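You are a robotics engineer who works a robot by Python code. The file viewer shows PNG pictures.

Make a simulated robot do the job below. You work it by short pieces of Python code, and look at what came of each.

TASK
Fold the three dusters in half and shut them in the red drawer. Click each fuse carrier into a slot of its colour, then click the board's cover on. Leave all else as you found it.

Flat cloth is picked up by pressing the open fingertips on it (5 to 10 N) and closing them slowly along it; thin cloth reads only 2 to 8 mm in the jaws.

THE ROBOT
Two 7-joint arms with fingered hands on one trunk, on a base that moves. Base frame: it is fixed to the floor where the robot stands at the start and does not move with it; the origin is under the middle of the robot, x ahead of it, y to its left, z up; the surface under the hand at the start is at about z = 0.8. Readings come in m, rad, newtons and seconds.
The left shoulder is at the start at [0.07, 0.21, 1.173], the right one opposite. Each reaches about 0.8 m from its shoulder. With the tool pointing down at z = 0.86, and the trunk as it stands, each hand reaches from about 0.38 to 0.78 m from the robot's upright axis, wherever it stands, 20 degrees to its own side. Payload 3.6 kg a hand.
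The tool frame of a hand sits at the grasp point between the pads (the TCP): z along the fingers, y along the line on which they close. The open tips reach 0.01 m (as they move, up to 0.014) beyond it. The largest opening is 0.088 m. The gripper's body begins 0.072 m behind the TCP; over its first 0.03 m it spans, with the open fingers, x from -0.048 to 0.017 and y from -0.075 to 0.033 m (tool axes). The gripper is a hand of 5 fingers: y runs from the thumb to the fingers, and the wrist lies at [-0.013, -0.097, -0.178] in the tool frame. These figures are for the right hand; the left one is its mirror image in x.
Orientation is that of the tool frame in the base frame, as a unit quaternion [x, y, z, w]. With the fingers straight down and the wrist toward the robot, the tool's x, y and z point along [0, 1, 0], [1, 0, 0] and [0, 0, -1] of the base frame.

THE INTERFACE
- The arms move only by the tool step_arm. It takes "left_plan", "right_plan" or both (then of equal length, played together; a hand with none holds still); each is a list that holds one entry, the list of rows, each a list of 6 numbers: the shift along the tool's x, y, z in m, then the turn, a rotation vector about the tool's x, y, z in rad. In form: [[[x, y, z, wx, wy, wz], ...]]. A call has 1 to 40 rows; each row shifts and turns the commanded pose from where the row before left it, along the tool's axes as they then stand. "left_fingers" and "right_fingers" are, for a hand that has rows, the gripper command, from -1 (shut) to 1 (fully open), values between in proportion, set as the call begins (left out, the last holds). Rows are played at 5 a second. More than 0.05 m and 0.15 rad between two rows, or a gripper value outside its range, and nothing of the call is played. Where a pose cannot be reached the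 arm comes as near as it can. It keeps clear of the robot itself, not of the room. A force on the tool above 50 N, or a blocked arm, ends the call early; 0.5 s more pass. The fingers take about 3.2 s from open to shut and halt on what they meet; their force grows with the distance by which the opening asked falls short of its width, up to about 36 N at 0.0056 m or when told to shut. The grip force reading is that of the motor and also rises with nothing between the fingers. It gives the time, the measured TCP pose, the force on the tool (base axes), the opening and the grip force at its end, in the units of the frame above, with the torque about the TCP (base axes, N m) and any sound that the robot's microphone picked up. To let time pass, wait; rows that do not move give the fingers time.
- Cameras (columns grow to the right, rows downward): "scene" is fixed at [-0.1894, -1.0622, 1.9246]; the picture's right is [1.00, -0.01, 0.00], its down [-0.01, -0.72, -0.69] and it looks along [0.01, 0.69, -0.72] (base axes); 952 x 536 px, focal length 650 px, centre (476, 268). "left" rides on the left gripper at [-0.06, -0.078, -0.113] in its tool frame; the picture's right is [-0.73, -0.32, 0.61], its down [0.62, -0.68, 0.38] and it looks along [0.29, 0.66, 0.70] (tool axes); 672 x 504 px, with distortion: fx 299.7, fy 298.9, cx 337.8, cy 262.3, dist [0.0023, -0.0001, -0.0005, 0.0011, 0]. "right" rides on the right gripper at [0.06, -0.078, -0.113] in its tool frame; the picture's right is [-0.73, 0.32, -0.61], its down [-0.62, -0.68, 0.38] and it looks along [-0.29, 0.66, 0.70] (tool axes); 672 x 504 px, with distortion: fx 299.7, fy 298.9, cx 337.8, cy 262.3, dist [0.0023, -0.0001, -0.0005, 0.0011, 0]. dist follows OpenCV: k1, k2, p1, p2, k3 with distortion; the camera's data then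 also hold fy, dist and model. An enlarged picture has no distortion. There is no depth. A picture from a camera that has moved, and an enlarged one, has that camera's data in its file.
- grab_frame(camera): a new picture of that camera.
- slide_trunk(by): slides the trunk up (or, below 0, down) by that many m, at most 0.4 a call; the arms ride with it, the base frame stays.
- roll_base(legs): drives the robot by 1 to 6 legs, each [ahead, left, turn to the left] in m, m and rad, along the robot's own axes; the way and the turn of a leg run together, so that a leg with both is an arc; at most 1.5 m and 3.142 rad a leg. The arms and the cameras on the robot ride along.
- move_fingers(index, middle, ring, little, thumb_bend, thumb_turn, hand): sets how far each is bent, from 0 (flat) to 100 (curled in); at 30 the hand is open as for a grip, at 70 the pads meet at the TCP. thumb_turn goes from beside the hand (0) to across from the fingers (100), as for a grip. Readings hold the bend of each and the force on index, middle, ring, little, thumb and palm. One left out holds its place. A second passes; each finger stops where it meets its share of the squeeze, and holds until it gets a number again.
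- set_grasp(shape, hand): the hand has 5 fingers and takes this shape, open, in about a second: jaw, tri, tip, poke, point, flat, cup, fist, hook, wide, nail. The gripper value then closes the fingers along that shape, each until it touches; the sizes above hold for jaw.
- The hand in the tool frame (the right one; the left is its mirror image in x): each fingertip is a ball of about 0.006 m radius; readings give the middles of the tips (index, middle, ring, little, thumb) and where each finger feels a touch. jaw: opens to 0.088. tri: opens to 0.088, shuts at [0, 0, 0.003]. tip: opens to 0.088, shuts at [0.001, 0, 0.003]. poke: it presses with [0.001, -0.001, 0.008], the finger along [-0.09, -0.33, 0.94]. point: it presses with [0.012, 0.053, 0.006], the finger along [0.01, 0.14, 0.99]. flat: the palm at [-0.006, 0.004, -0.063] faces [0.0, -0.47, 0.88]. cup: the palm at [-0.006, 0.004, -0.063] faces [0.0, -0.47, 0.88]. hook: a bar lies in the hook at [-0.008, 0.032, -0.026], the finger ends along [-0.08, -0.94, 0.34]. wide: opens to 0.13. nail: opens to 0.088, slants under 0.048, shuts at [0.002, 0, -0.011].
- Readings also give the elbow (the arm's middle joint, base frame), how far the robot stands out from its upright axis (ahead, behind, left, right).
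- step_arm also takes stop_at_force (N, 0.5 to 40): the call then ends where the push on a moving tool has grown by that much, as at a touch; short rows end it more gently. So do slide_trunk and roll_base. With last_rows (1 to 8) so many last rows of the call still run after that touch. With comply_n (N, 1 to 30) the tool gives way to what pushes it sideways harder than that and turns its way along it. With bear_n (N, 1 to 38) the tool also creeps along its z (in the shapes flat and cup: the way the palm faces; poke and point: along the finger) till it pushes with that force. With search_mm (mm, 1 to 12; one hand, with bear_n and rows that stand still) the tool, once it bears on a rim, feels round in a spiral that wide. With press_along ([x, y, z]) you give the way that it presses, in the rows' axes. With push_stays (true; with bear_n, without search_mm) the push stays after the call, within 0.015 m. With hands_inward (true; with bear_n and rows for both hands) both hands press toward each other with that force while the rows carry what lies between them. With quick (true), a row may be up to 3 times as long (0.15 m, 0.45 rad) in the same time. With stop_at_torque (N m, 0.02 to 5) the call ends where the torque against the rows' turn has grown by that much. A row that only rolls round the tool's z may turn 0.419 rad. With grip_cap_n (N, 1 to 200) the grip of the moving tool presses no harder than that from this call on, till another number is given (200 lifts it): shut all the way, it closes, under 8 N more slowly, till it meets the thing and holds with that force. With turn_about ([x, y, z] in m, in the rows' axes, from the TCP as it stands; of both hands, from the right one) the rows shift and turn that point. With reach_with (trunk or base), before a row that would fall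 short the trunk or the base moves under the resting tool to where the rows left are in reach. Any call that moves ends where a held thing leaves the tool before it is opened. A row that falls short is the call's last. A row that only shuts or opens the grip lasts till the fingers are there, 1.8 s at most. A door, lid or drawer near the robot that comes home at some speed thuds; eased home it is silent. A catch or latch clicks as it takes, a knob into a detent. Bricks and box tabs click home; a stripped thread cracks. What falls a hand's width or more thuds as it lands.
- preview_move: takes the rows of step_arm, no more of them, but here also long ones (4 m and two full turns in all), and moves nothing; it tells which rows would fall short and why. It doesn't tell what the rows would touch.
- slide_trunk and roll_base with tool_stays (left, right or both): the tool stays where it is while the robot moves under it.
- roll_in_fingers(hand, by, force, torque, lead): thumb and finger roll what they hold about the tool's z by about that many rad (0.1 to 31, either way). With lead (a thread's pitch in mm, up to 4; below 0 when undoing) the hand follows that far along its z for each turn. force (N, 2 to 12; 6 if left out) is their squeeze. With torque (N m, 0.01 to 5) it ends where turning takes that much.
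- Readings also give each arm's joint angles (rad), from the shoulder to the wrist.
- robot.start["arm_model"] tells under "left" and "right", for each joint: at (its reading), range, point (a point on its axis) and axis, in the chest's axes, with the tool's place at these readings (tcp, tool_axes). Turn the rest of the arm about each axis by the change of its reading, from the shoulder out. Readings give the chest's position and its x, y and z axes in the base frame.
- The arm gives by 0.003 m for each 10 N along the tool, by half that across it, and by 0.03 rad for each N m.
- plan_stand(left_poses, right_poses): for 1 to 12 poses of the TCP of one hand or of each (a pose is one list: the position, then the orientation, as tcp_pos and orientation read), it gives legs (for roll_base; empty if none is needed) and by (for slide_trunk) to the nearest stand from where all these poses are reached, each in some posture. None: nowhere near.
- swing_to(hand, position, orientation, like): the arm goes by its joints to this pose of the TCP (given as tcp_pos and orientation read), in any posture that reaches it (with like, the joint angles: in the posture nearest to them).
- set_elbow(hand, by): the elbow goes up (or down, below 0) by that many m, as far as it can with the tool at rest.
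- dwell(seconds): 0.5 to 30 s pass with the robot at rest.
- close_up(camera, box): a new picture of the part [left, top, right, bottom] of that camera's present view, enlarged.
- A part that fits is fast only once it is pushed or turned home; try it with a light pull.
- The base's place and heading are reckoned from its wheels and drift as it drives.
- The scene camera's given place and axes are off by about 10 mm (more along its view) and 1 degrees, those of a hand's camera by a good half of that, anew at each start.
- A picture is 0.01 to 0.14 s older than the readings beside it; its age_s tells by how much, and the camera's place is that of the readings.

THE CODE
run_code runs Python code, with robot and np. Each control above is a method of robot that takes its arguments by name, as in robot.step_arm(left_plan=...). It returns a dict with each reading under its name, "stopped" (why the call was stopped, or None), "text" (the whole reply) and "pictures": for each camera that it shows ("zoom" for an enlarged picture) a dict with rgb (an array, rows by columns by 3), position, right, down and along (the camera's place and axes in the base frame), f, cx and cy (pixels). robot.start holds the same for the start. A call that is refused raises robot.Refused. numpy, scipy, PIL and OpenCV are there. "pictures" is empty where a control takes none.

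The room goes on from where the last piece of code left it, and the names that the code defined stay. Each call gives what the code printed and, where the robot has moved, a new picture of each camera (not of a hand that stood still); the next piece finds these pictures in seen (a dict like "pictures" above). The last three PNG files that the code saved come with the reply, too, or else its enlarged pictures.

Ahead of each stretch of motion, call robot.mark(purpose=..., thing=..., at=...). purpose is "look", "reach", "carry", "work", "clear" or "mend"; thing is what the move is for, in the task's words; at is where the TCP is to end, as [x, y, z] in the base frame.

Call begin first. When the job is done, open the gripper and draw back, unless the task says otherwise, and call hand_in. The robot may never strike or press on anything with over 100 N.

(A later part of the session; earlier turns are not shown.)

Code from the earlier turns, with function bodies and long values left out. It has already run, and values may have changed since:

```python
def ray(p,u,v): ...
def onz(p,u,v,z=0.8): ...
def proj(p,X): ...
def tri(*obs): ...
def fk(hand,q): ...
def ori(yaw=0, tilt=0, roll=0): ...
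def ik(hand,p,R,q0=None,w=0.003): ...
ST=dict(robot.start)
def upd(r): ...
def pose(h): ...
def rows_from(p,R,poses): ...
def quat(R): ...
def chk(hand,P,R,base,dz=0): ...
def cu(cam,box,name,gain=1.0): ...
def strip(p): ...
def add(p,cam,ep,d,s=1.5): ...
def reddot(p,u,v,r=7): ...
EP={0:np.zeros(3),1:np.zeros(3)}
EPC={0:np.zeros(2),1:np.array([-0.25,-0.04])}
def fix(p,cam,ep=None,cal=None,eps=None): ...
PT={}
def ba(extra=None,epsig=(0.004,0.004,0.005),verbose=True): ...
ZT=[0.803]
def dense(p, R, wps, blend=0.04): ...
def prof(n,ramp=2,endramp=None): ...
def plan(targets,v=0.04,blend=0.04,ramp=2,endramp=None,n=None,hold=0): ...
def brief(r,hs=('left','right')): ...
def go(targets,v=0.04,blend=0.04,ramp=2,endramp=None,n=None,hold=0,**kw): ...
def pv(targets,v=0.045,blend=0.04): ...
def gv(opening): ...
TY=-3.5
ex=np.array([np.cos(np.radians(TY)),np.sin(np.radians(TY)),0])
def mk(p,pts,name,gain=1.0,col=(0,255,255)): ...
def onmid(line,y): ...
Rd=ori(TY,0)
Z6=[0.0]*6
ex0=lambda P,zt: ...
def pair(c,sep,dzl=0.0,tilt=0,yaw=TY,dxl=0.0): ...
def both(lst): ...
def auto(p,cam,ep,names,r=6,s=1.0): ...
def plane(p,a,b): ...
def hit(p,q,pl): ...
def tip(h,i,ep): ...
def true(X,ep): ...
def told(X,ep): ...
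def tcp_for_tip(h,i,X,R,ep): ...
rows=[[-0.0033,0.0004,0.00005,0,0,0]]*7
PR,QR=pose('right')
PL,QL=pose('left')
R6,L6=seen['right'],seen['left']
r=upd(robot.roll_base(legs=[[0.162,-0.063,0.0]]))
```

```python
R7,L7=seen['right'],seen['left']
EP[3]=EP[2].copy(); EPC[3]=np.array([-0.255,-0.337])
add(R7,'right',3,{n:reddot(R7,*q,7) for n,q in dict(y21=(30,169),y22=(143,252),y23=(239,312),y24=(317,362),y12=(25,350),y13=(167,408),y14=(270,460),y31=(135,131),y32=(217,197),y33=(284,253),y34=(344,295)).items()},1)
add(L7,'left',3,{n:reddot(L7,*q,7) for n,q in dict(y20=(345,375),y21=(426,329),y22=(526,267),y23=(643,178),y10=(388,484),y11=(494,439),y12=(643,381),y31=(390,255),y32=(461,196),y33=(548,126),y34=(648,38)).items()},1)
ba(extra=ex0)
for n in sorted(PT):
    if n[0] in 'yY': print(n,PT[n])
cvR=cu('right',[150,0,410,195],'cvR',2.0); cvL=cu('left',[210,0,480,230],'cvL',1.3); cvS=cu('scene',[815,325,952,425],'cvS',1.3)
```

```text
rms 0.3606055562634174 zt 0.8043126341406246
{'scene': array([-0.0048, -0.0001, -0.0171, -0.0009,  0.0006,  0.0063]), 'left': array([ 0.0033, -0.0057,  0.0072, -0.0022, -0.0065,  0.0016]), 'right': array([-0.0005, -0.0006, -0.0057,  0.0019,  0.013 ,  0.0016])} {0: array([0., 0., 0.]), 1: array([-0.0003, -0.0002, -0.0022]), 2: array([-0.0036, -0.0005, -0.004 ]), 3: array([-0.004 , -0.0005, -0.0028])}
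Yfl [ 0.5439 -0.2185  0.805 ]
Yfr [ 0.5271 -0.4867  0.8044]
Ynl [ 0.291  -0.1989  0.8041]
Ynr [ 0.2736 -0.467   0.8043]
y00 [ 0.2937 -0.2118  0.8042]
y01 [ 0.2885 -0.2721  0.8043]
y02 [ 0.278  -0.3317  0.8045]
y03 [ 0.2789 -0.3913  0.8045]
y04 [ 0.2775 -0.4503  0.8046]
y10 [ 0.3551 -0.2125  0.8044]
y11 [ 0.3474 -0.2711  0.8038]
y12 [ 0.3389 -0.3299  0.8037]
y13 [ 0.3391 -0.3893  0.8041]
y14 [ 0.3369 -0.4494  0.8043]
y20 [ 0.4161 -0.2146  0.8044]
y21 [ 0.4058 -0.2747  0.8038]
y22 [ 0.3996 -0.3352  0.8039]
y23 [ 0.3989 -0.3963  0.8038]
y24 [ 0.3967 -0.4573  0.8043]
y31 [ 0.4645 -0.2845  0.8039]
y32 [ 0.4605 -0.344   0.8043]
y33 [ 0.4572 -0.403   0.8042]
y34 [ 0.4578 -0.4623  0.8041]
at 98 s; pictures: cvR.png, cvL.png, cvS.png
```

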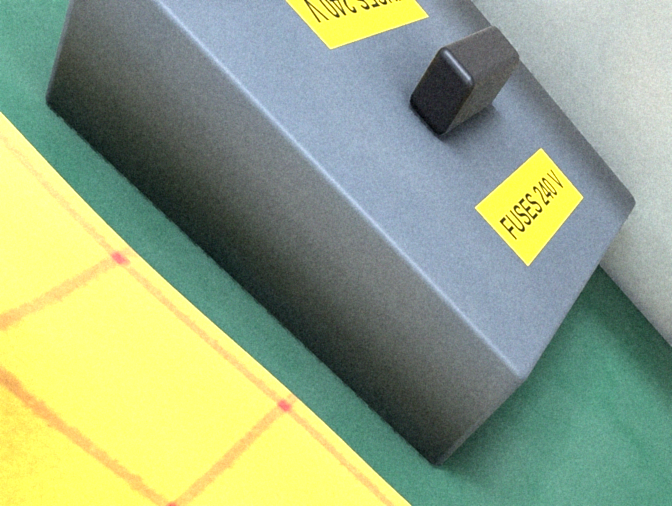

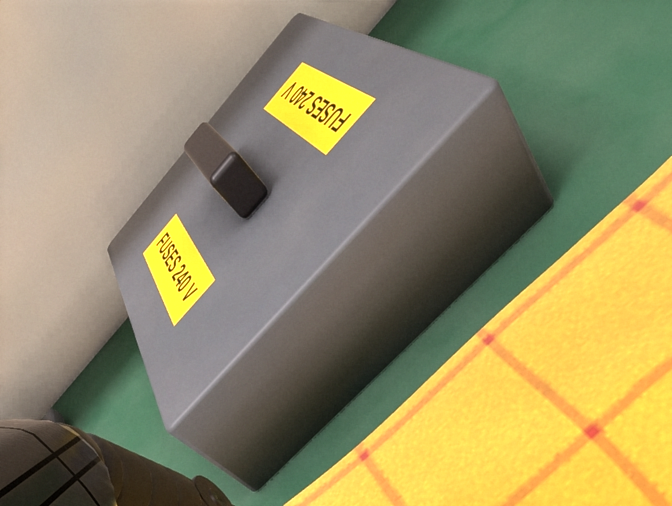

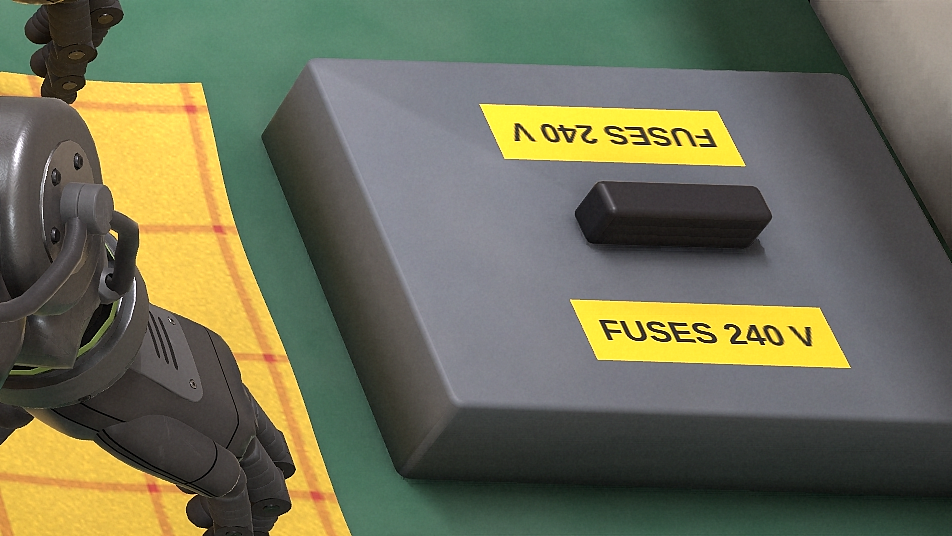

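```python
add(cvS,'scene',0,dict(cLnl=(479,104),cLfl=(717,110),cLfr=(746,166),cLnr=(503,158),cRnl=(570,299),cRfl=(820,307),cRfr=(851,368),cRnr=(597,359)),1.5)
add(cvL,'left',3,dict(cLnl=(175,325),cLnr=(215,279),cLfr=(176,214),cLfl=(142,253),cRnl=(327,154),cRnr=(375,97),cRfr=(303,63),cRfl=(264,106)),1.2)
add(cvR,'right',3,dict(cRnl=(475,205),cRnr=(528,266),cRfr=(583,195),cRfl=(541,149),cLnr=(331,48),cLfr=(428,15)),1.2)
zt=ZT[0]
line=[PT['y2%d'%j] for j in range(5)]
yL=told(onmid(line,-0.2445),3); yR=told(onmid(line,-0.4285),3); print(yL,yR)
Rt=ori(TY,0.3)
r=go({'right':[(np.r_[yR[:2],0.8135],Rt)],'left':[(np.r_[yL[:2],0.8135],Rt)]},v=0.012,ramp=1,endramp=2)
robot.mark(purpose='work',thing='yellow duster',at=[float(yR[0]),float(yR[1]),0.81])
r=upd(robot.step_arm(right_plan=[[Z6]*6],left_plan=[[Z6]*6],bear_n=9)); brief(r); print(r['left_fingertips'],r['right_fingertips'])
r=upd(robot.step_arm(right_plan=[[Z6]*10],left_plan=[[Z6]*10],bear_n=9,grip_cap_n=7.5,right_fingers=-1,left_fingers=-1)); brief(r); print(r['left_fingertips'],r['right_fingertips'])
d3=cu('scene',[690,320,870,465],'d3',1.0)
```

```text
[ 0.4147 -0.2421  0.8043] [ 0.402  -0.4262  0.8043]
t 100.6 stopped: None
  right [0.4025, -0.4262, 0.813] [0.729, 0.685, 0.002, 0.003] F [0.1, 0.3, 0.5] T [-0.03, 0.06, 0.0] open 0.0771 grip 0.0 ff [0.0, 0.0, 0.1, 0.0, 0.0, 0.0] q [1.15, 0.354, -1.461, 1.18, 0.625, -1.026, 1.121]
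  left [0.4154, -0.2427, 0.8128] [0.73, 0.683, 0.001, 0.002] F [1.2, -0.1, -0.3] T [0.01, 0.11, 0.0] open 0.0768 grip 0.1 ff [0.0, 0.0, 0.0, 0.0, 0.1, 0.0] q [1.426, 0.314, -1.976, 1.101, 0.979, -0.705, 1.162]
  # left joints allow a turn about the tool's z of: [0.349, -1.047]
  # right joints allow a turn about the tool's z of: [1.047, -1.222]
t 102.5 stopped: None
  left [0.415, -0.2429, 0.8101] [0.727, 0.686, 0.004, 0.006] F [1.1, 0.7, 9.2] T [0.05, -0.16, -0.05] open 0.0752 grip 0.0 ff [0.0, 0.0, 0.1, 0.0, 0.0, 0.1] q [1.412, 0.304, -1.972, 1.082, 0.962, -0.702, 1.175]
  right [0.4025, -0.4261, 0.8091] [0.729, 0.685, 0.005, 0.006] F [0.0, 0.1, 8.9] T [-0.16, 0.03, -0.04] open 0.0745 grip 0.1 ff [0.1, 0.0, 0.0, 0.0, 0.1, 0.0] q [1.14, 0.344, -1.461, 1.155, 0.613, -1.011, 1.121]
  # left_mean force: [1.43, 0.0, 7.25]
  # right_mean force: [0.56, 0.59, 6.97]
  # left joints allow a turn about the tool's z of: [0.349, -1.047]
  # right joints allow a turn about the tool's z of: [1.047, -1.222]
[[-0.0053, 0.0435, 0.0029], [0.0091, 0.0448, 0.0026], [0.0228, 0.0441, 0.0003], [0.036, 0.0439, -0.0137], [0.0007, -0.0455, 0.0018]] [[0.0053, 0.045, 0.0029], [-0.0094, 0.0432, 0.003], [-0.0229, 0.0436, 0.0005], [-0.0356, 0.0434, -0.0129], [0.0003, -0.0451, 0.0027]]
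t 107.3 stopped: None
  left [0.4172, -0.2433, 0.8103] [0.728, 0.686, 0.007, 0.007] F [5.8, -0.7, 8.8] T [0.04, -0.3, -0.08] open 0.0277 grip 7.9 ff [0.0, 0.0, 0.0, 0.0, 0.0, 0.0] q [1.414, 0.305, -1.97, 1.086, 0.951, -0.702, 1.182]
  right [0.4045, -0.426, 0.809] [0.728, 0.685, 0.004, 0.006] F [3.8, 1.1, 7.3] T [-0.16, -0.12, 0.02] open 0.0262 grip 7.0 ff [0.1, 0.0, 0.0, 0.0, 0.0, 0.1] q [1.14, 0.342, -1.457, 1.155, 0.613, -1.011, 1.117]
  # left_mean force: [0.83, 0.17, 8.97]
  # right_mean force: [-0.11, 0.78, 9.01]
  # left joints allow a turn about the tool's z of: [0.349, -1.047]
  # right joints allow a turn about the tool's z of: [1.047, -1.222]
[[-0.0053, 0.01, 0.0022], [0.0087, 0.0298, 0.0028], [0.0229, 0.0148, 0.0002], [0.0357, 0.0172, -0.0102], [-0.0011, -0.0119, 0.0005]] [[0.0049, 0.0087, 0.0011], [-0.0089, 0.0257, 0.0032], [-0.0238, 0.0151, -0.0004], [-0.0359, 0.0154, -0.0101], [0.0012, -0.0125, 0.0011]]
at 108 s; pictures: scene, right, left, d3.png
```

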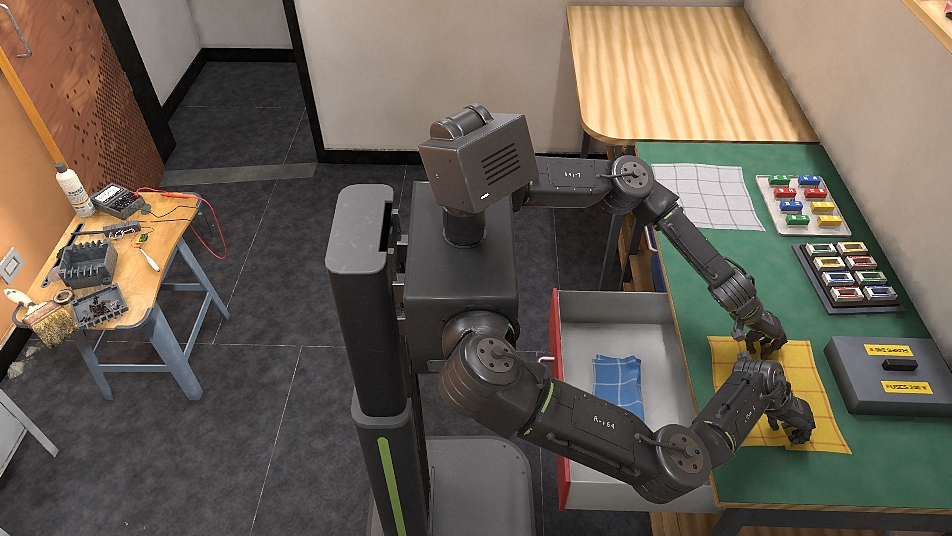

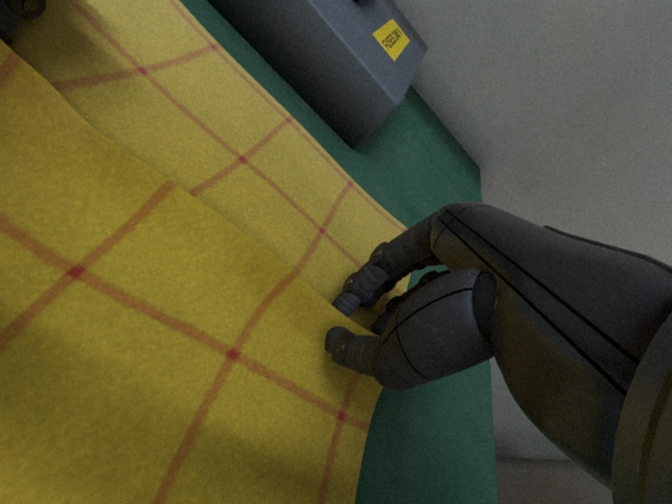

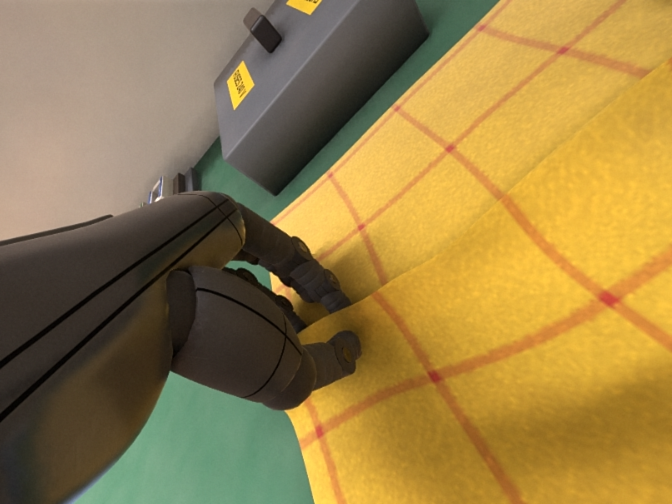

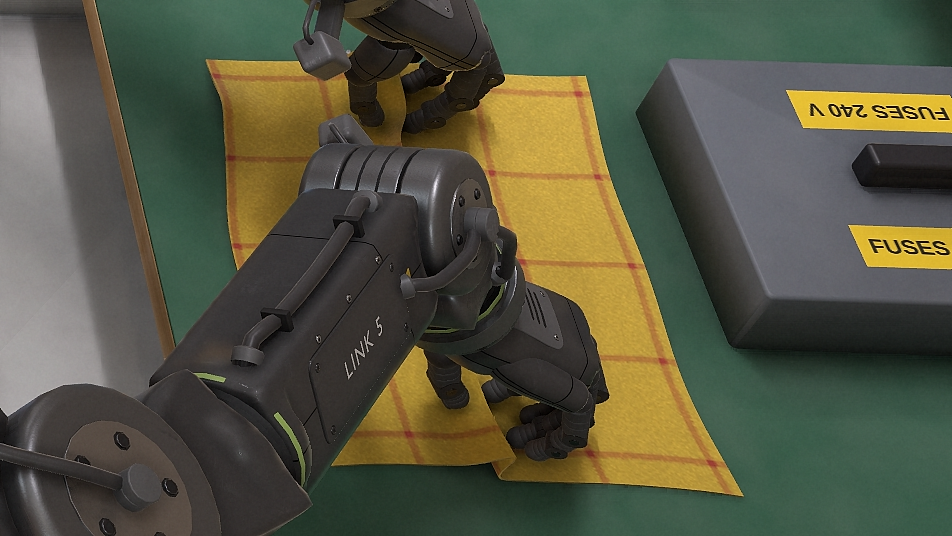

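```python
pr_=fix(seen['right'],'right',3); pl_=fix(seen['left'],'left',3)
for n,q in dict(y12=(76,271),y13=(233,354),y14=(342,416),y31=(143,71),y32=(242,160),y33=(322,231)).items(): X=onz(pr_,*reddot(seen['right'],*q),zt); print('R',n,X,X-PT[n])
for n,q in dict(y10=(318,433),y11=(435,376),y12=(610,300),y31=(361,228),y32=(450,149),y33=(565,50)).items(): X=onz(pl_,*reddot(seen['left'],*q),zt); print('L',n,X,X-PT[n])
for h in ('left','right'): print(h,true(pose(h)[0],3),[tip(h,i,3) for i in (0,1,2,4)])
d4=cu('scene',[765,415,825,460],'d4',1.1)
d1=cu('right',[240,220,460,440],'d1',2.0)
d2=cu('left',[230,220,450,440],'d2',1.2)
```

```text
R y12 [ 0.3624 -0.3315  0.8043] [ 0.0236 -0.0016  0.0006]
R y13 [ 0.3635 -0.3903  0.8043] [ 0.0243 -0.001   0.0002]
R y14 [ 0.363  -0.4489  0.8043] [0.0261 0.0005 0.    ]
R y31 [ 0.4596 -0.2847  0.8043] [-0.0048 -0.0002  0.0004]
R y32 [ 0.4563 -0.3439  0.8043] [-0.0042  0.0001  0.    ]
R y33 [ 0.452  -0.4028  0.8043] [-0.0052  0.0002  0.0001]
L y10 [ 0.3828 -0.216   0.8043] [ 0.0277 -0.0036 -0.0001]
L y11 [ 0.3732 -0.2736  0.8043] [ 0.0258 -0.0025  0.0005]
L y12 [ 0.3625 -0.3311  0.8043] [ 0.0236 -0.0012  0.0006]
L y31 [ 0.4599 -0.2846  0.8043] [-0.0045 -0.0001  0.0004]
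L y32 [ 0.4563 -0.344   0.8043] [-0.0042  0.      0.    ]
L y33 [ 0.4518 -0.4028  0.8043] [-0.0054  0.0002  0.0001]
left [ 0.4134 -0.2457  0.8103] [array([ 0.4231, -0.2516,  0.8083]), array([ 0.4438, -0.2388,  0.8081]), array([ 0.4296, -0.2237,  0.8104]), array([ 0.4015, -0.246 ,  0.8096])]
right [ 0.4002 -0.4283  0.809 ] [array([ 0.4092, -0.424 ,  0.808 ]), array([ 0.4253, -0.4388,  0.8062]), array([ 0.4138, -0.453 ,  0.8097]), array([ 0.3878, -0.4263,  0.8077])]
at 108 s; pictures: d4.png, d1.png, d2.png
```

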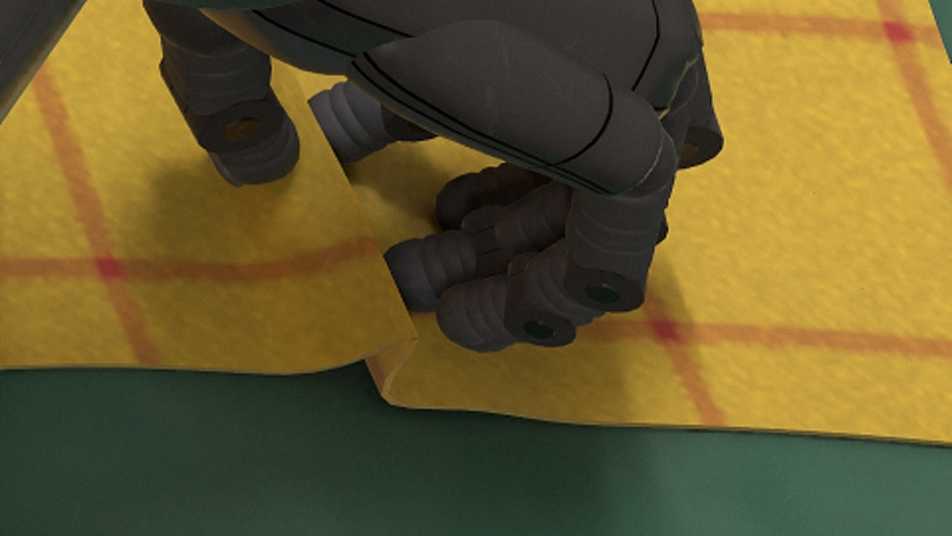

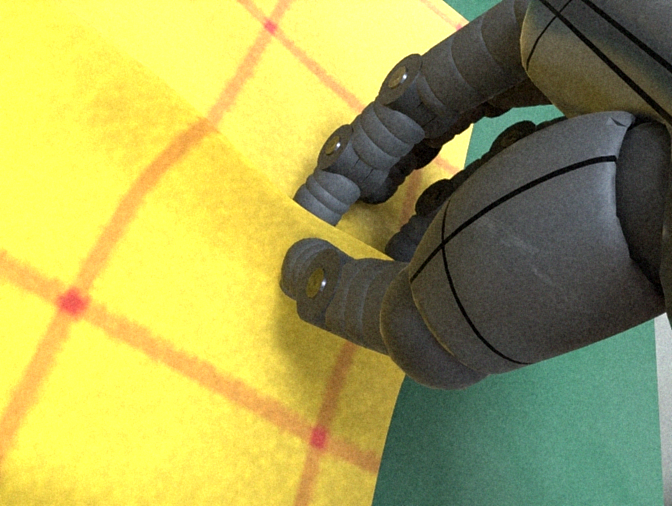

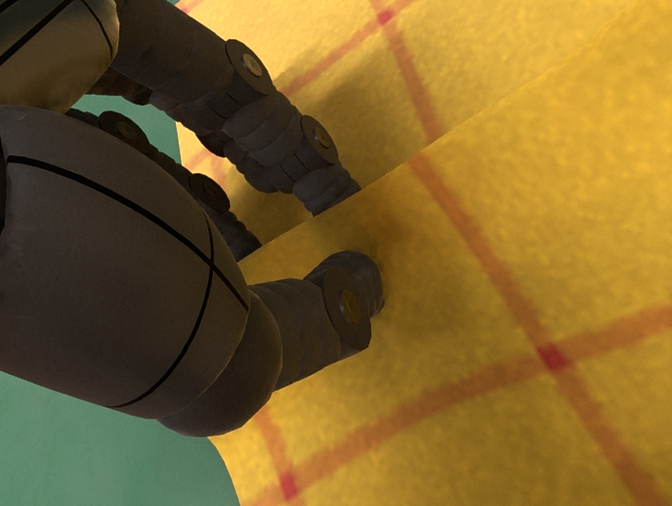

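```python
r=upd(robot.step_arm(right_plan=[[Z6]*4],left_plan=[[Z6]*4],bear_n=8,grip_cap_n=13,right_fingers=-1,left_fingers=-1)); brief(r); print(r['left_fingertips'],r['right_fingertips'])
d4=cu('scene',[765,415,825,460],'d4',1.1)
d1=cu('right',[240,220,460,440],'d1',2.0)
d2=cu('left',[230,220,450,440],'d2',1.2)
```

```text
t 109.5 stopped: None
  left [0.4171, -0.2427, 0.8105] [0.728, 0.686, 0.007, 0.007] F [6.9, -0.5, 7.8] T [0.03, -0.22, -0.08] open 0.0167 grip 12.6 ff [0.0, 0.0, 0.0, 0.0, 0.0, 0.0] q [1.414, 0.305, -1.97, 1.087, 0.951, -0.702, 1.182]
  right [0.4039, -0.4252, 0.8102] [0.728, 0.686, 0.005, 0.005] F [3.3, 2.9, 8.4] T [-0.09, -0.02, 0.01] open 0.0125 grip 12.7 ff [0.0, 0.0, 0.1, 0.1, 0.0, 0.1] q [1.141, 0.346, -1.456, 1.162, 0.614, -1.012, 1.117]
  # left_mean force: [6.56, -0.71, 7.72]
  # right_mean force: [4.34, 2.41, 8.48]
  # left joints allow a turn about the tool's z of: [0.349, -1.047]
  # right joints allow a turn about the tool's z of: [1.047, -1.222]
[[-0.0046, 0.0053, 0.0019], [0.0098, 0.0238, 0.0032], [0.0226, 0.0081, 0.0001], [0.0363, 0.0098, -0.0095], [-0.0013, -0.0067, -0.0008]] [[0.0054, 0.0055, 0.002], [-0.0087, 0.0173, 0.0029], [-0.0227, 0.006, 0.0001], [-0.0352, 0.0062, -0.0108], [0.0001, -0.0071, 0.0001]]
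at 111 s; pictures: scene, right, left, d4.png, d1.png, d2.png
```

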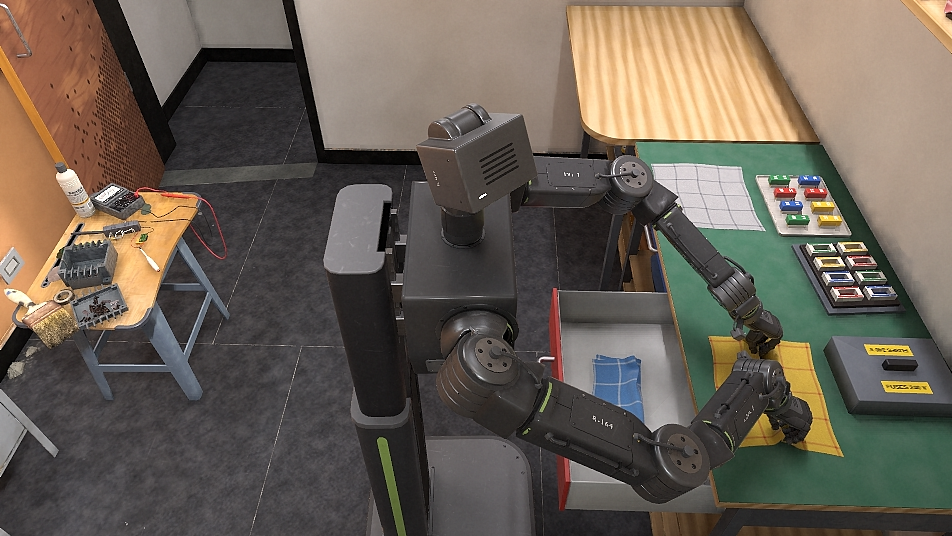

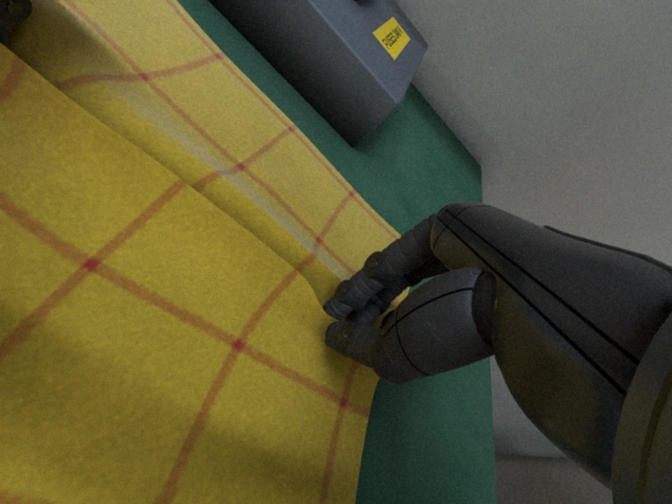

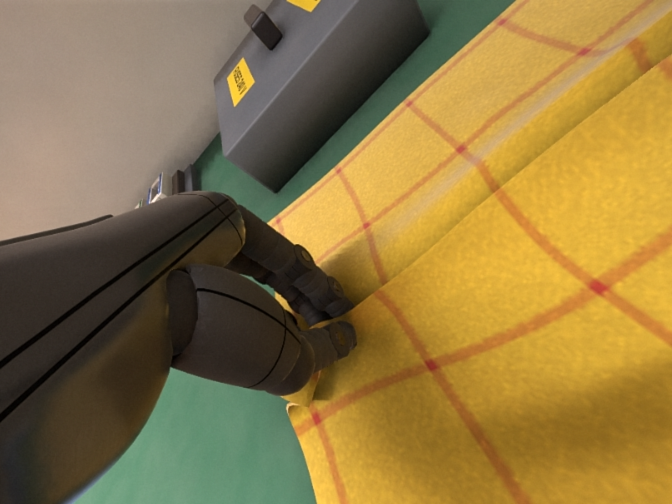

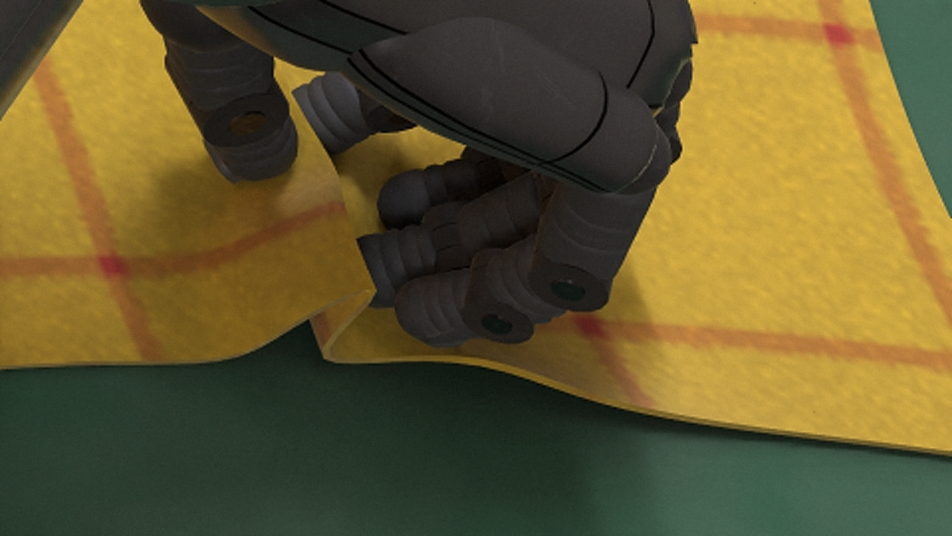

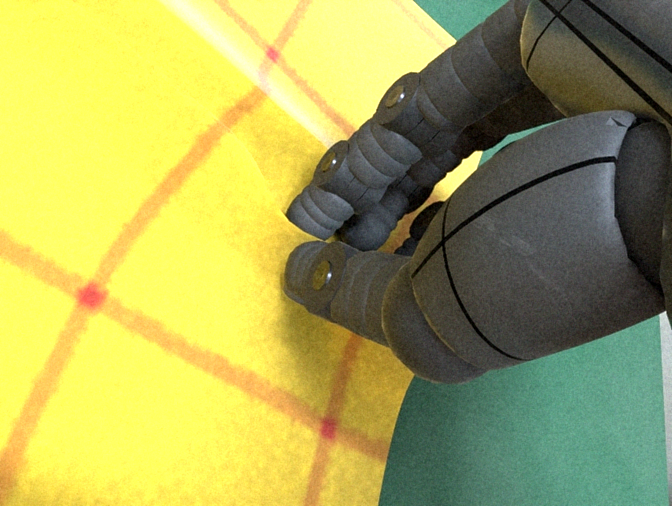

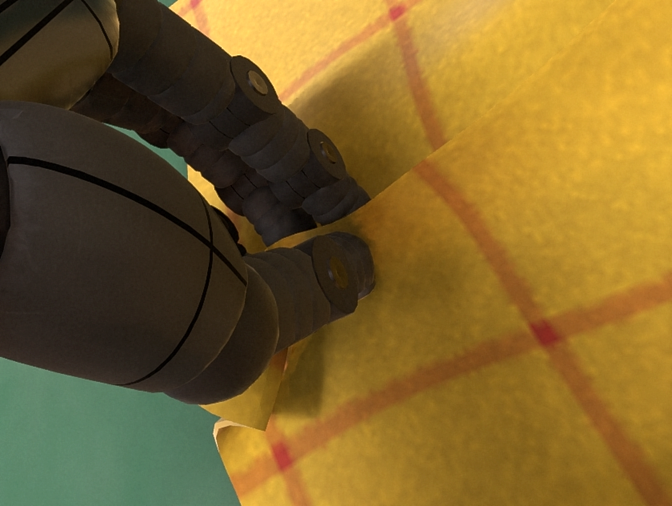

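```python
PR,QR=pose('right'); PL,QL=pose('left')
robot.mark(purpose='mend',thing='yellow duster',at=[float(x) for x in PR+[0.008,0,0]])
r=go({'right':[(PR+[0,0,0.014],QR)],'left':[(PL+[0,0,0.014],QL)]},v=0.007,ramp=0,hold=9,left_fingers=gv(0.072),right_fingers=gv(0.072))
print(r['left_fingertips'],r['right_fingertips'])
d4=cu('scene',[735,405,855,465],'d4',1.1)
```

```text
t 113.3 stopped: None
  right [0.4027, -0.4264, 0.8196] [0.729, 0.685, 0.002, 0.003] F [0.2, 0.5, 0.1] T [-0.06, 0.03, -0.04] open 0.0722 grip 0.1 ff [0.0, 0.0, 0.1, 0.0, 0.0, 0.0] q [1.154, 0.36, -1.447, 1.194, 0.627, -1.044, 1.112]
  left [0.4148, -0.2425, 0.8196] [0.727, 0.686, 0.002, 0.003] F [0.9, -0.3, -1.1] T [0.02, 0.03, -0.02] open 0.0722 grip 0.0 ff [0.0, 0.0, 0.0, 0.0, 0.0, 0.0] q [1.435, 0.325, -1.962, 1.124, 0.97, -0.73, 1.171]
  # left_mean force: [0.94, -0.27, -0.85]
  # right_mean force: [0.34, 0.56, 0.2]
  # left joints allow a turn about the tool's z of: [0.349, -1.047]
  # right joints allow a turn about the tool's z of: [1.047, -1.396]
[[-0.0054, 0.0423, 0.0031], [0.009, 0.042, 0.0033], [0.0235, 0.0417, 0.0], [0.0358, 0.0409, -0.0132], [0.0004, -0.0431, 0.0036]] [[0.0046, 0.042, 0.0031], [-0.0096, 0.0422, 0.004], [-0.0227, 0.0415, 0.0002], [-0.0357, 0.039, -0.0116], [-0.0005, -0.0423, 0.0033]]
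at 113 s; pictures: scene, right, left, d4.png
```

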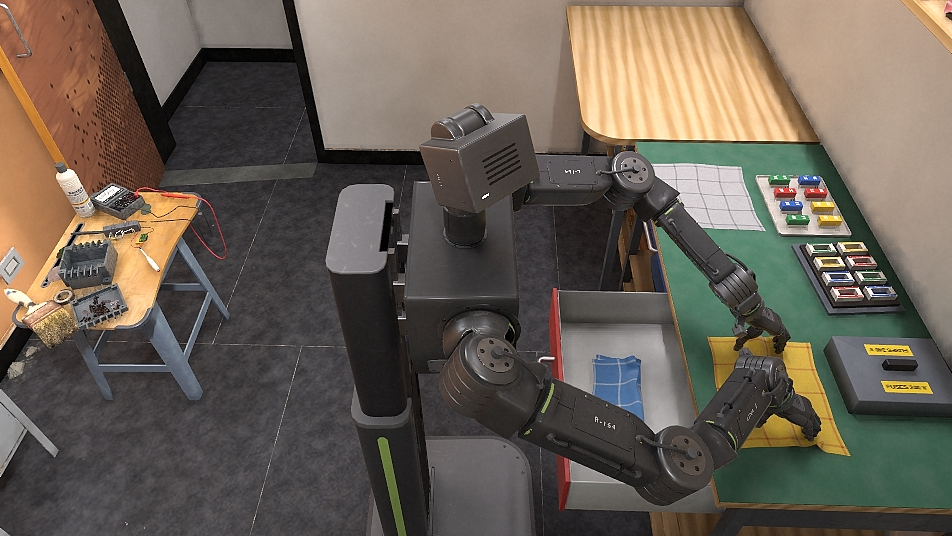

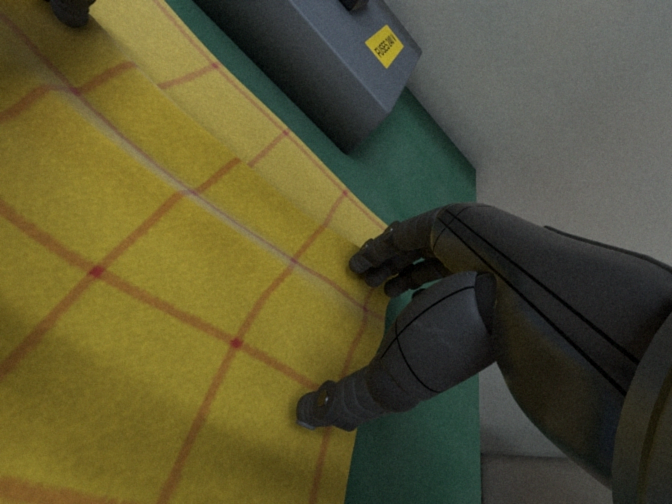

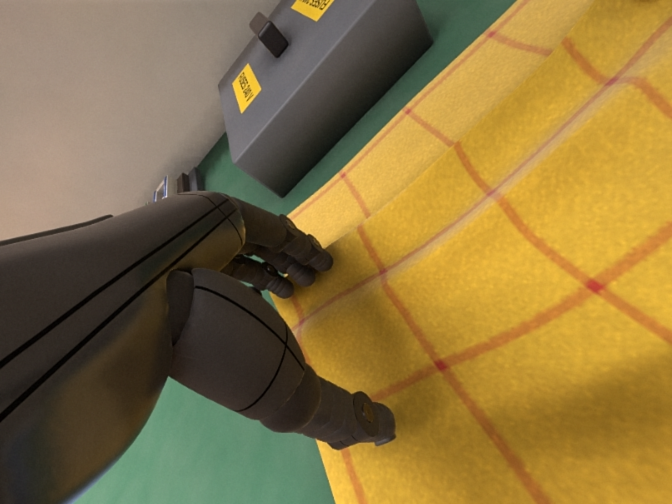

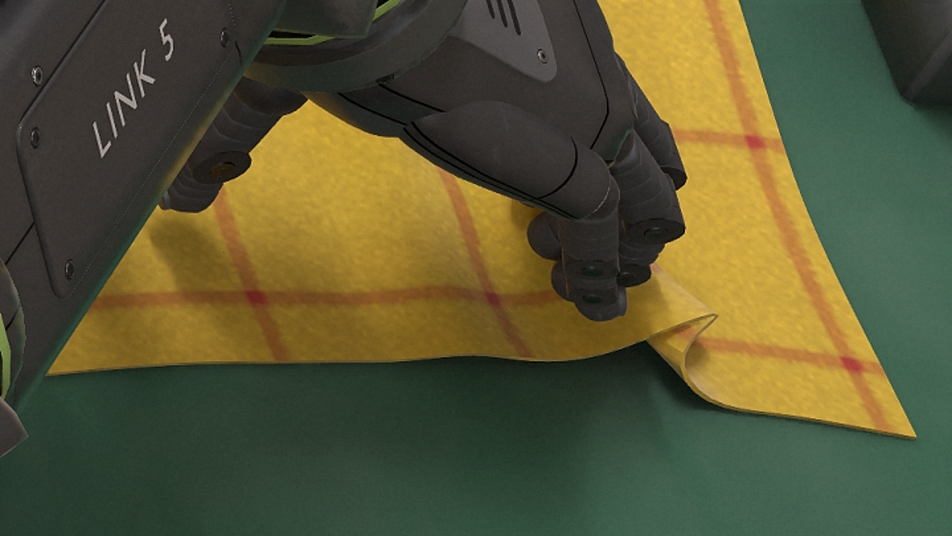

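```python
def thumbpose(h,X,R): return (np.array(X)-R@np.array(ST[h+'_fingertips'][4]),R)
W={}
for h,zc in (('right',0.8068),('left',0.8076)):
    P,Q=pose(h); t=P+Q@np.array(ST[h+'_fingertips'][4]); R5_=ori(TY,6)
    W[h]=[thumbpose(h,[t[0],t[1],zc],R5_),thumbpose(h,np.r_[(t-0.036*ex)[:2],zc],R5_)]
r=go({h:[w[0]] for h,w in W.items()},v=0.009,ramp=0,endramp=1)
r=go({h:[w[1]] for h,w in W.items()},v=0.006,ramp=1)
d4=cu('scene',[690,320,870,465],'d4',1.0)
```

```text
t 114.7 stopped: None
  right [0.4021, -0.4262, 0.8148] [0.727, 0.684, 0.035, 0.035] F [0.2, 0.6, 0.5] T [-0.07, 0.08, -0.04] open 0.0722 grip 0.1 ff [0.0, 0.0, 0.1, 0.0, 0.0, 0.1] q [1.117, 0.387, -1.457, 1.26, 0.483, -1.016, 1.218]
  left [0.4142, -0.2429, 0.8157] [0.728, 0.684, 0.033, 0.038] F [1.0, -0.4, 0.3] T [0.06, 0.11, 0.03] open 0.0722 grip 0.1 ff [0.1, 0.1, 0.1, 0.0, 0.0, 0.0] q [1.408, 0.36, -1.958, 1.201, 0.744, -0.716, 1.351]
  # left joints allow a turn about the tool's z of: [0.349, -1.222]
  # right joints allow a turn about the tool's z of: [1.222, -0.698]
t 116.7 stopped: None
  right [0.3667, -0.4243, 0.8143] [0.728, 0.684, 0.038, 0.038] F [2.1, 0.7, 1.8] T [-0.08, 0.19, -0.05] open 0.0718 grip 0.1 ff [0.1, 0.0, 0.1, 0.0, 0.0, 0.0] q [1.077, 0.461, -1.457, 1.454, 0.408, -1.108, 1.304]
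  left [0.3782, -0.2395, 0.8158] [0.728, 0.684, 0.038, 0.038] F [1.5, 0.3, 0.3] T [0.0, 0.16, -0.03] open 0.0722 grip 0.1 ff [0.0, 0.0, 0.0, 0.0, 0.0, 0.0] q [1.421, 0.447, -1.97, 1.415, 0.618, -0.812, 1.487]
  # left joints allow a turn about the tool's z of: [0.524, -1.571]
  # right joints allow a turn about the tool's z of: [1.396, -0.873]
at 117 s; pictures: scene, right, left, d4.png
```

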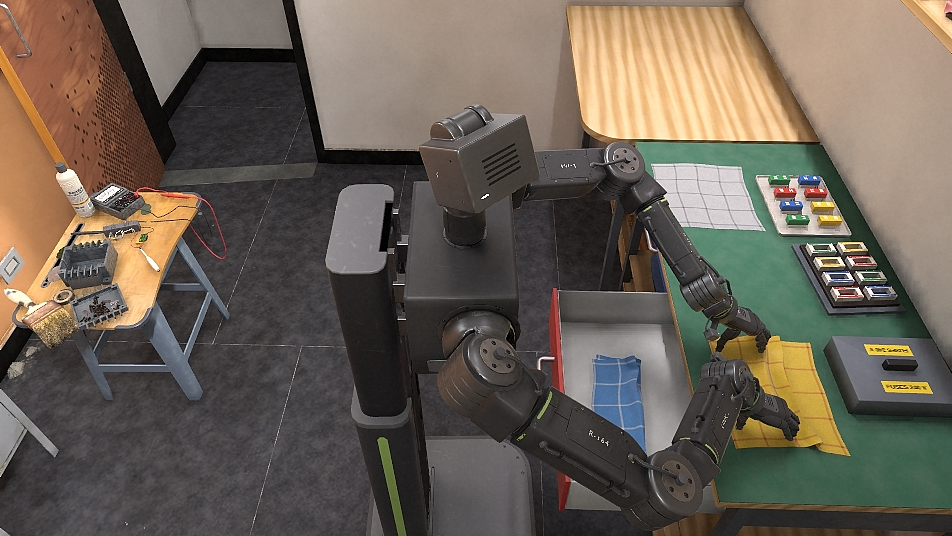

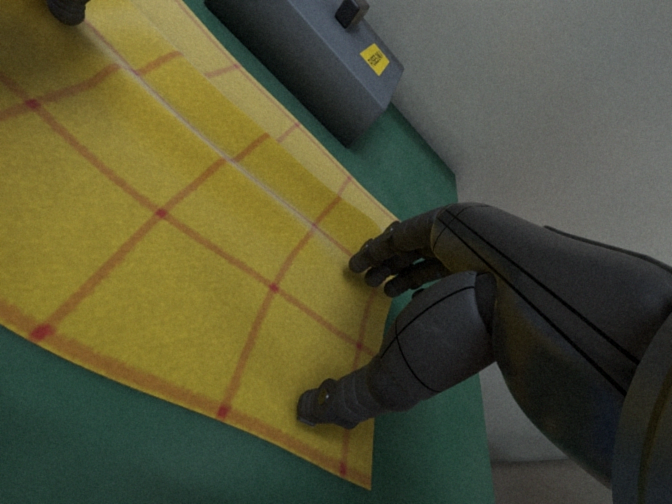

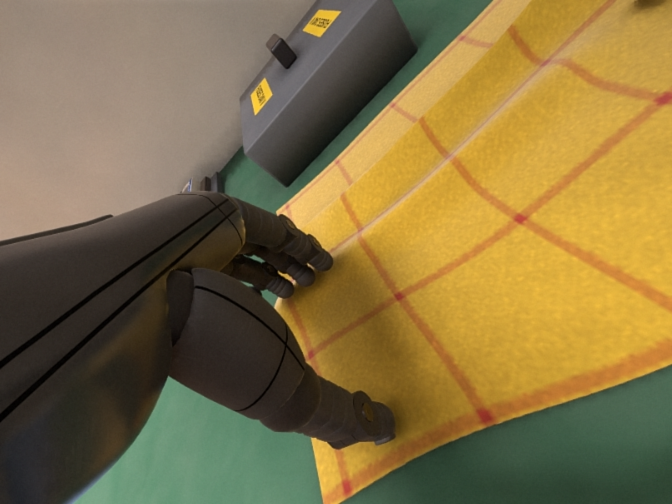

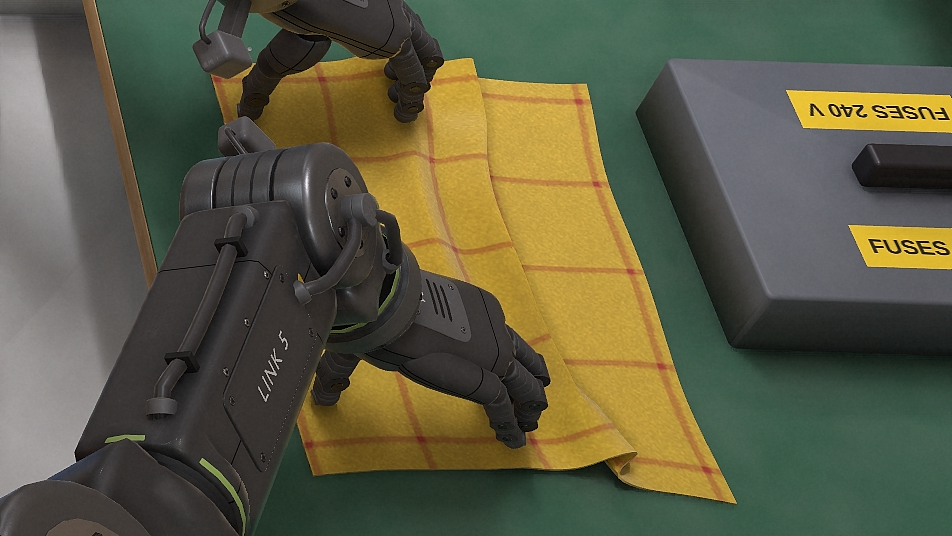

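```python
r=upd(robot.step_arm(right_plan=[[Z6]*4],left_plan=[[Z6]*4],bear_n=6)); brief(r)
PR,QR=pose('right'); PL,QL=pose('left')
r=go({'right':[(PR-0.036*ex,QR)],'left':[(PL-0.036*ex,QL)]},v=0.005,ramp=1,bear_n=6)
d4=cu('scene',[690,320,870,465],'d4',1.0)
```

```text
t 118.2 stopped: None
  left [0.3783, -0.2402, 0.8144] [0.729, 0.683, 0.036, 0.036] F [1.9, 0.0, 6.6] T [0.04, 0.41, -0.01] open 0.0722 grip 0.0 ff [0.1, 0.0, 0.1, 0.0, 0.0, 0.1] q [1.417, 0.442, -1.969, 1.401, 0.63, -0.806, 1.473]
  right [0.3668, -0.4239, 0.8138] [0.728, 0.684, 0.037, 0.036] F [3.5, 0.8, 5.8] T [-0.08, 0.3, -0.07] open 0.0718 grip 0.1 ff [0.0, 0.0, 0.0, 0.0, 0.1, 0.1] q [1.077, 0.457, -1.456, 1.443, 0.417, -1.105, 1.299]
  # left_mean force: [1.82, -0.06, 5.04]
  # right_mean force: [2.88, 0.89, 5.05]
  # left joints allow a turn about the tool's z of: [0.524, -1.571]
  # right joints allow a turn about the tool's z of: [1.396, -0.873]
t 120.6 stopped: None
  right [0.3306, -0.422, 0.8131] [0.727, 0.684, 0.036, 0.039] F [2.7, 0.8, 7.0] T [-0.09, 0.4, -0.06] open 0.0703 grip 0.2 ff [0.0, 0.1, 0.1, 0.0, 0.0, 0.1] q [1.035, 0.513, -1.457, 1.611, 0.356, -1.197, 1.361]
  left [0.343, -0.2384, 0.8132] [0.729, 0.683, 0.035, 0.036] F [3.2, 0.1, 7.2] T [0.03, 0.44, -0.04] open 0.0707 grip 0.1 ff [0.0, 0.0, 0.0, 0.1, 0.1, 0.0] q [1.401, 0.515, -1.957, 1.574, 0.539, -0.897, 1.552]
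  # left joints allow a turn about the tool's z of: [0.698, -1.745]
  # right joints allow a turn about the tool's z of: [1.571, -0.873]
at 121 s; pictures: scene, right, left, d4.png
```

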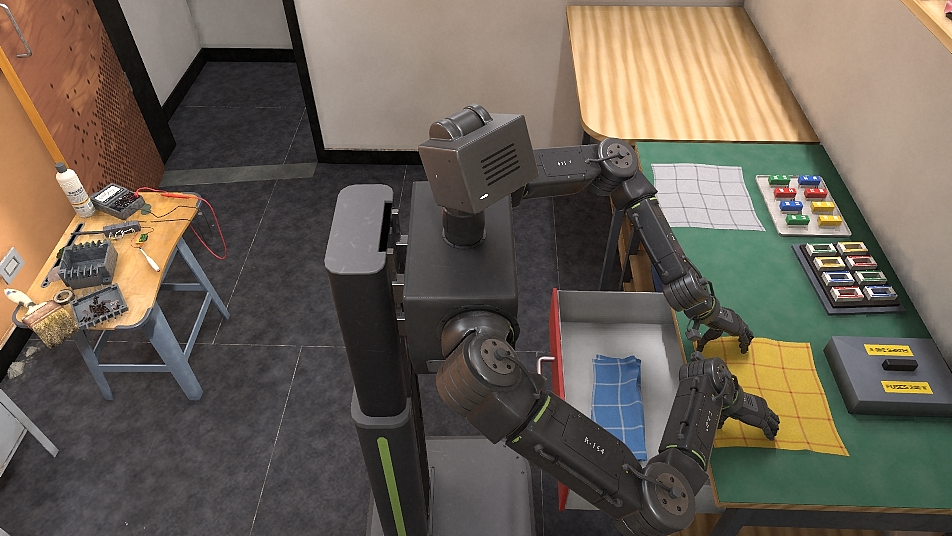

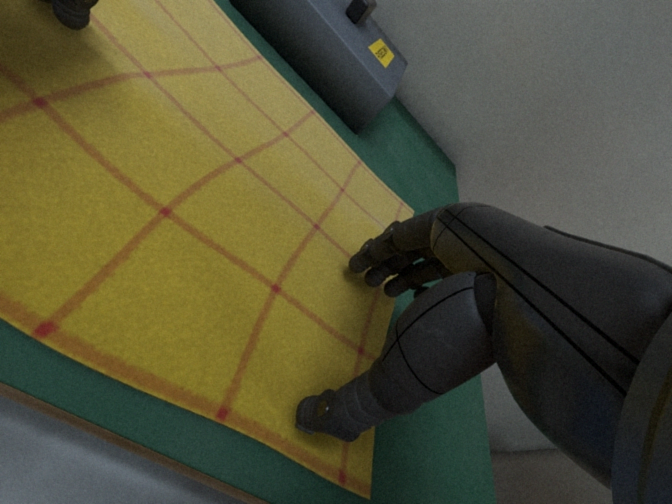

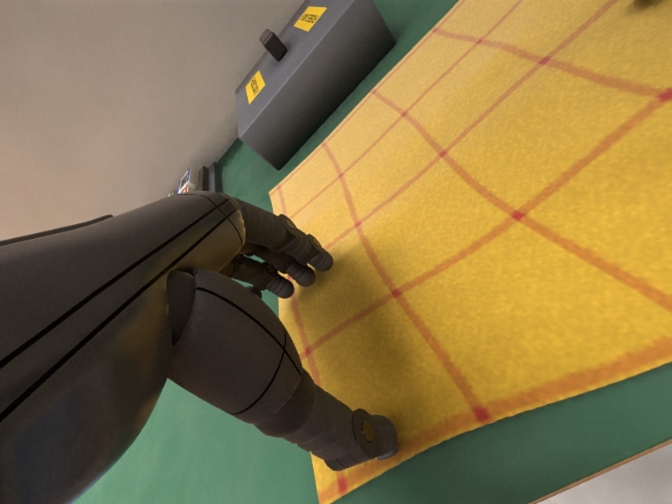

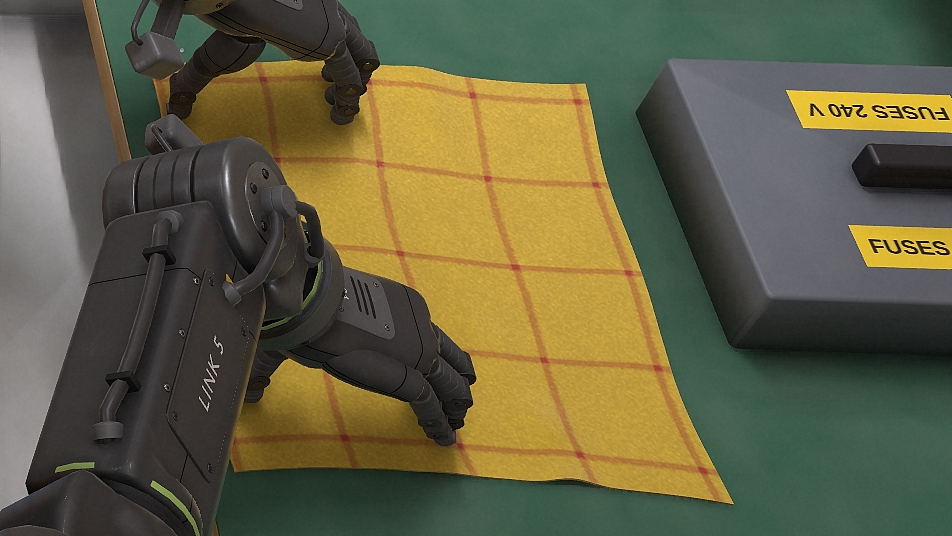

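```python
D4=fix(d4,'scene'); pr_=fix(seen['right'],'right',3); pl_=fix(seen['left'],'left',3)
g={}
for n,q in dict(y11=(40,101),y12=(166,211),y13=(276,288),y14=(361,351),y21=(148,74),y22=(238,160),y23=(316,227),y32=(287,134),y33=(342,190)).items(): g['R'+n]=onz(pr_,*reddot(seen['right'],*q,5),zt)
for n,q in dict(y10=(306,354),y11=(396,293),y12=(518,215),y21=(358,225),y22=(443,154),y23=(545,61),y31=(341,175),y32=(404,114)).items(): g['L'+n]=onz(pl_,*reddot(seen['left'],*q,5),zt)
for n,q in dict(y20=(371,81),y21=(380,163),y22=(401,253),y24=(460,446),y14=(345,438),y34=(580,455),y30=(472,95),y31=(487,178)).items(): g['S'+n]=onz(D4,*reddot(d4,*q,6),zt)
for n in sorted(g,key=lambda s:s[1:]): print(n,g[n])
line=[g['Sy20'],g['Ly21'],g['Ry22'],g['Ry23'],g['Sy24']]
yL=told(onmid(line,-0.243),3); yR=told(onmid(line,-0.431),3); print(yL,yR)
PR,QR=pose('right'); PL,QL=pose('left')
robot.mark(purpose='reach',thing='yellow duster',at=[float(yR[0]),float(yR[1]),0.81])
r=go({'right':[(PR+[0,0,0.013],QR),(np.r_[yR[:2],0.828],Rd)],'left':[(PL+[0,0,0.013],QL),(np.r_[yL[:2],0.828],Rd)]},v=0.018,blend=0.008,ramp=1)
for h in ('right','left'):
    r=upd(robot.set_grasp(shape='tip',hand=h)); print(r[h+'_fingertips'],r[h+'_opening'])
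```

```text
Ly10 [ 0.3486 -0.2162  0.8043]
Ry11 [ 0.3388 -0.2741  0.8043]
Ly11 [ 0.3401 -0.2736  0.8043]
Ry12 [ 0.3295 -0.3317  0.8043]
Ly12 [ 0.3304 -0.3315  0.8043]
Ry13 [ 0.3288 -0.3904  0.8043]
Ry14 [ 0.3261 -0.4498  0.8043]
Sy14 [ 0.3269 -0.4502  0.8043]
Sy20 [ 0.4095 -0.2223  0.8043]
Ry21 [ 0.3974 -0.2775  0.8043]
Ly21 [ 0.3989 -0.2775  0.8043]
Sy21 [ 0.3989 -0.278   0.8043]
Ry22 [ 0.39   -0.3373  0.8043]
Ly22 [ 0.3912 -0.3374  0.8043]
Sy22 [ 0.3915 -0.3381  0.8043]
Ry23 [ 0.3882 -0.3971  0.8043]
Ly23 [ 0.3892 -0.3974  0.8043]
Sy24 [ 0.3857 -0.4558  0.8043]
Sy30 [ 0.468  -0.2305  0.8043]
Ly31 [ 0.4564 -0.2883  0.8043]
Sy31 [ 0.4567 -0.2892  0.8043]
Ry32 [ 0.4501 -0.3471  0.8043]
Ly32 [ 0.4516 -0.3471  0.8043]
Ry33 [ 0.4456 -0.4051  0.8043]
Sy34 [ 0.4457 -0.4618  0.8043]
[ 0.4093 -0.2407  0.8043] [ 0.391  -0.4287  0.8043]
t 122.4 stopped: None
  right [0.3909, -0.4287, 0.8256] [0.728, 0.685, 0.001, 0.0] F [-0.1, 0.4, 0.4] T [-0.05, 0.02, -0.03] open 0.0722 grip 0.0 ff [0.0, 0.0, 0.1, 0.0, 0.0, 0.0] q [1.124, 0.398, -1.4, 1.279, 0.6, -1.093, 1.114]
  left [0.409, -0.2403, 0.8256] [0.728, 0.686, 0.001, 0.003] F [0.7, 0.6, -0.3] T [-0.08, 0.05, -0.06] open 0.0722 grip 0.1 ff [0.1, 0.0, 0.1, 0.0, 0.0, 0.0] q [1.442, 0.354, -1.946, 1.178, 0.948, -0.752, 1.187]
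  # left joints allow a turn about the tool's z of: [0.349, -1.222]
  # right joints allow a turn about the tool's z of: [1.222, -1.396]
[[0.0001, 0.0485, 0.0026], [-0.0074, -0.0032, -0.036], [-0.0201, -0.0066, -0.0418], [-0.0303, -0.0077, -0.0479], [0.0002, -0.0501, 0.0015]] 0.0878
[[0.0001, 0.0492, 0.0018], [0.0076, -0.003, -0.0362], [0.0216, -0.0058, -0.0443], [0.0295, -0.0084, -0.0472], [-0.0002, -0.0506, 0.0009]] 0.0882
at 124 s; pictures: scene, right, left
```

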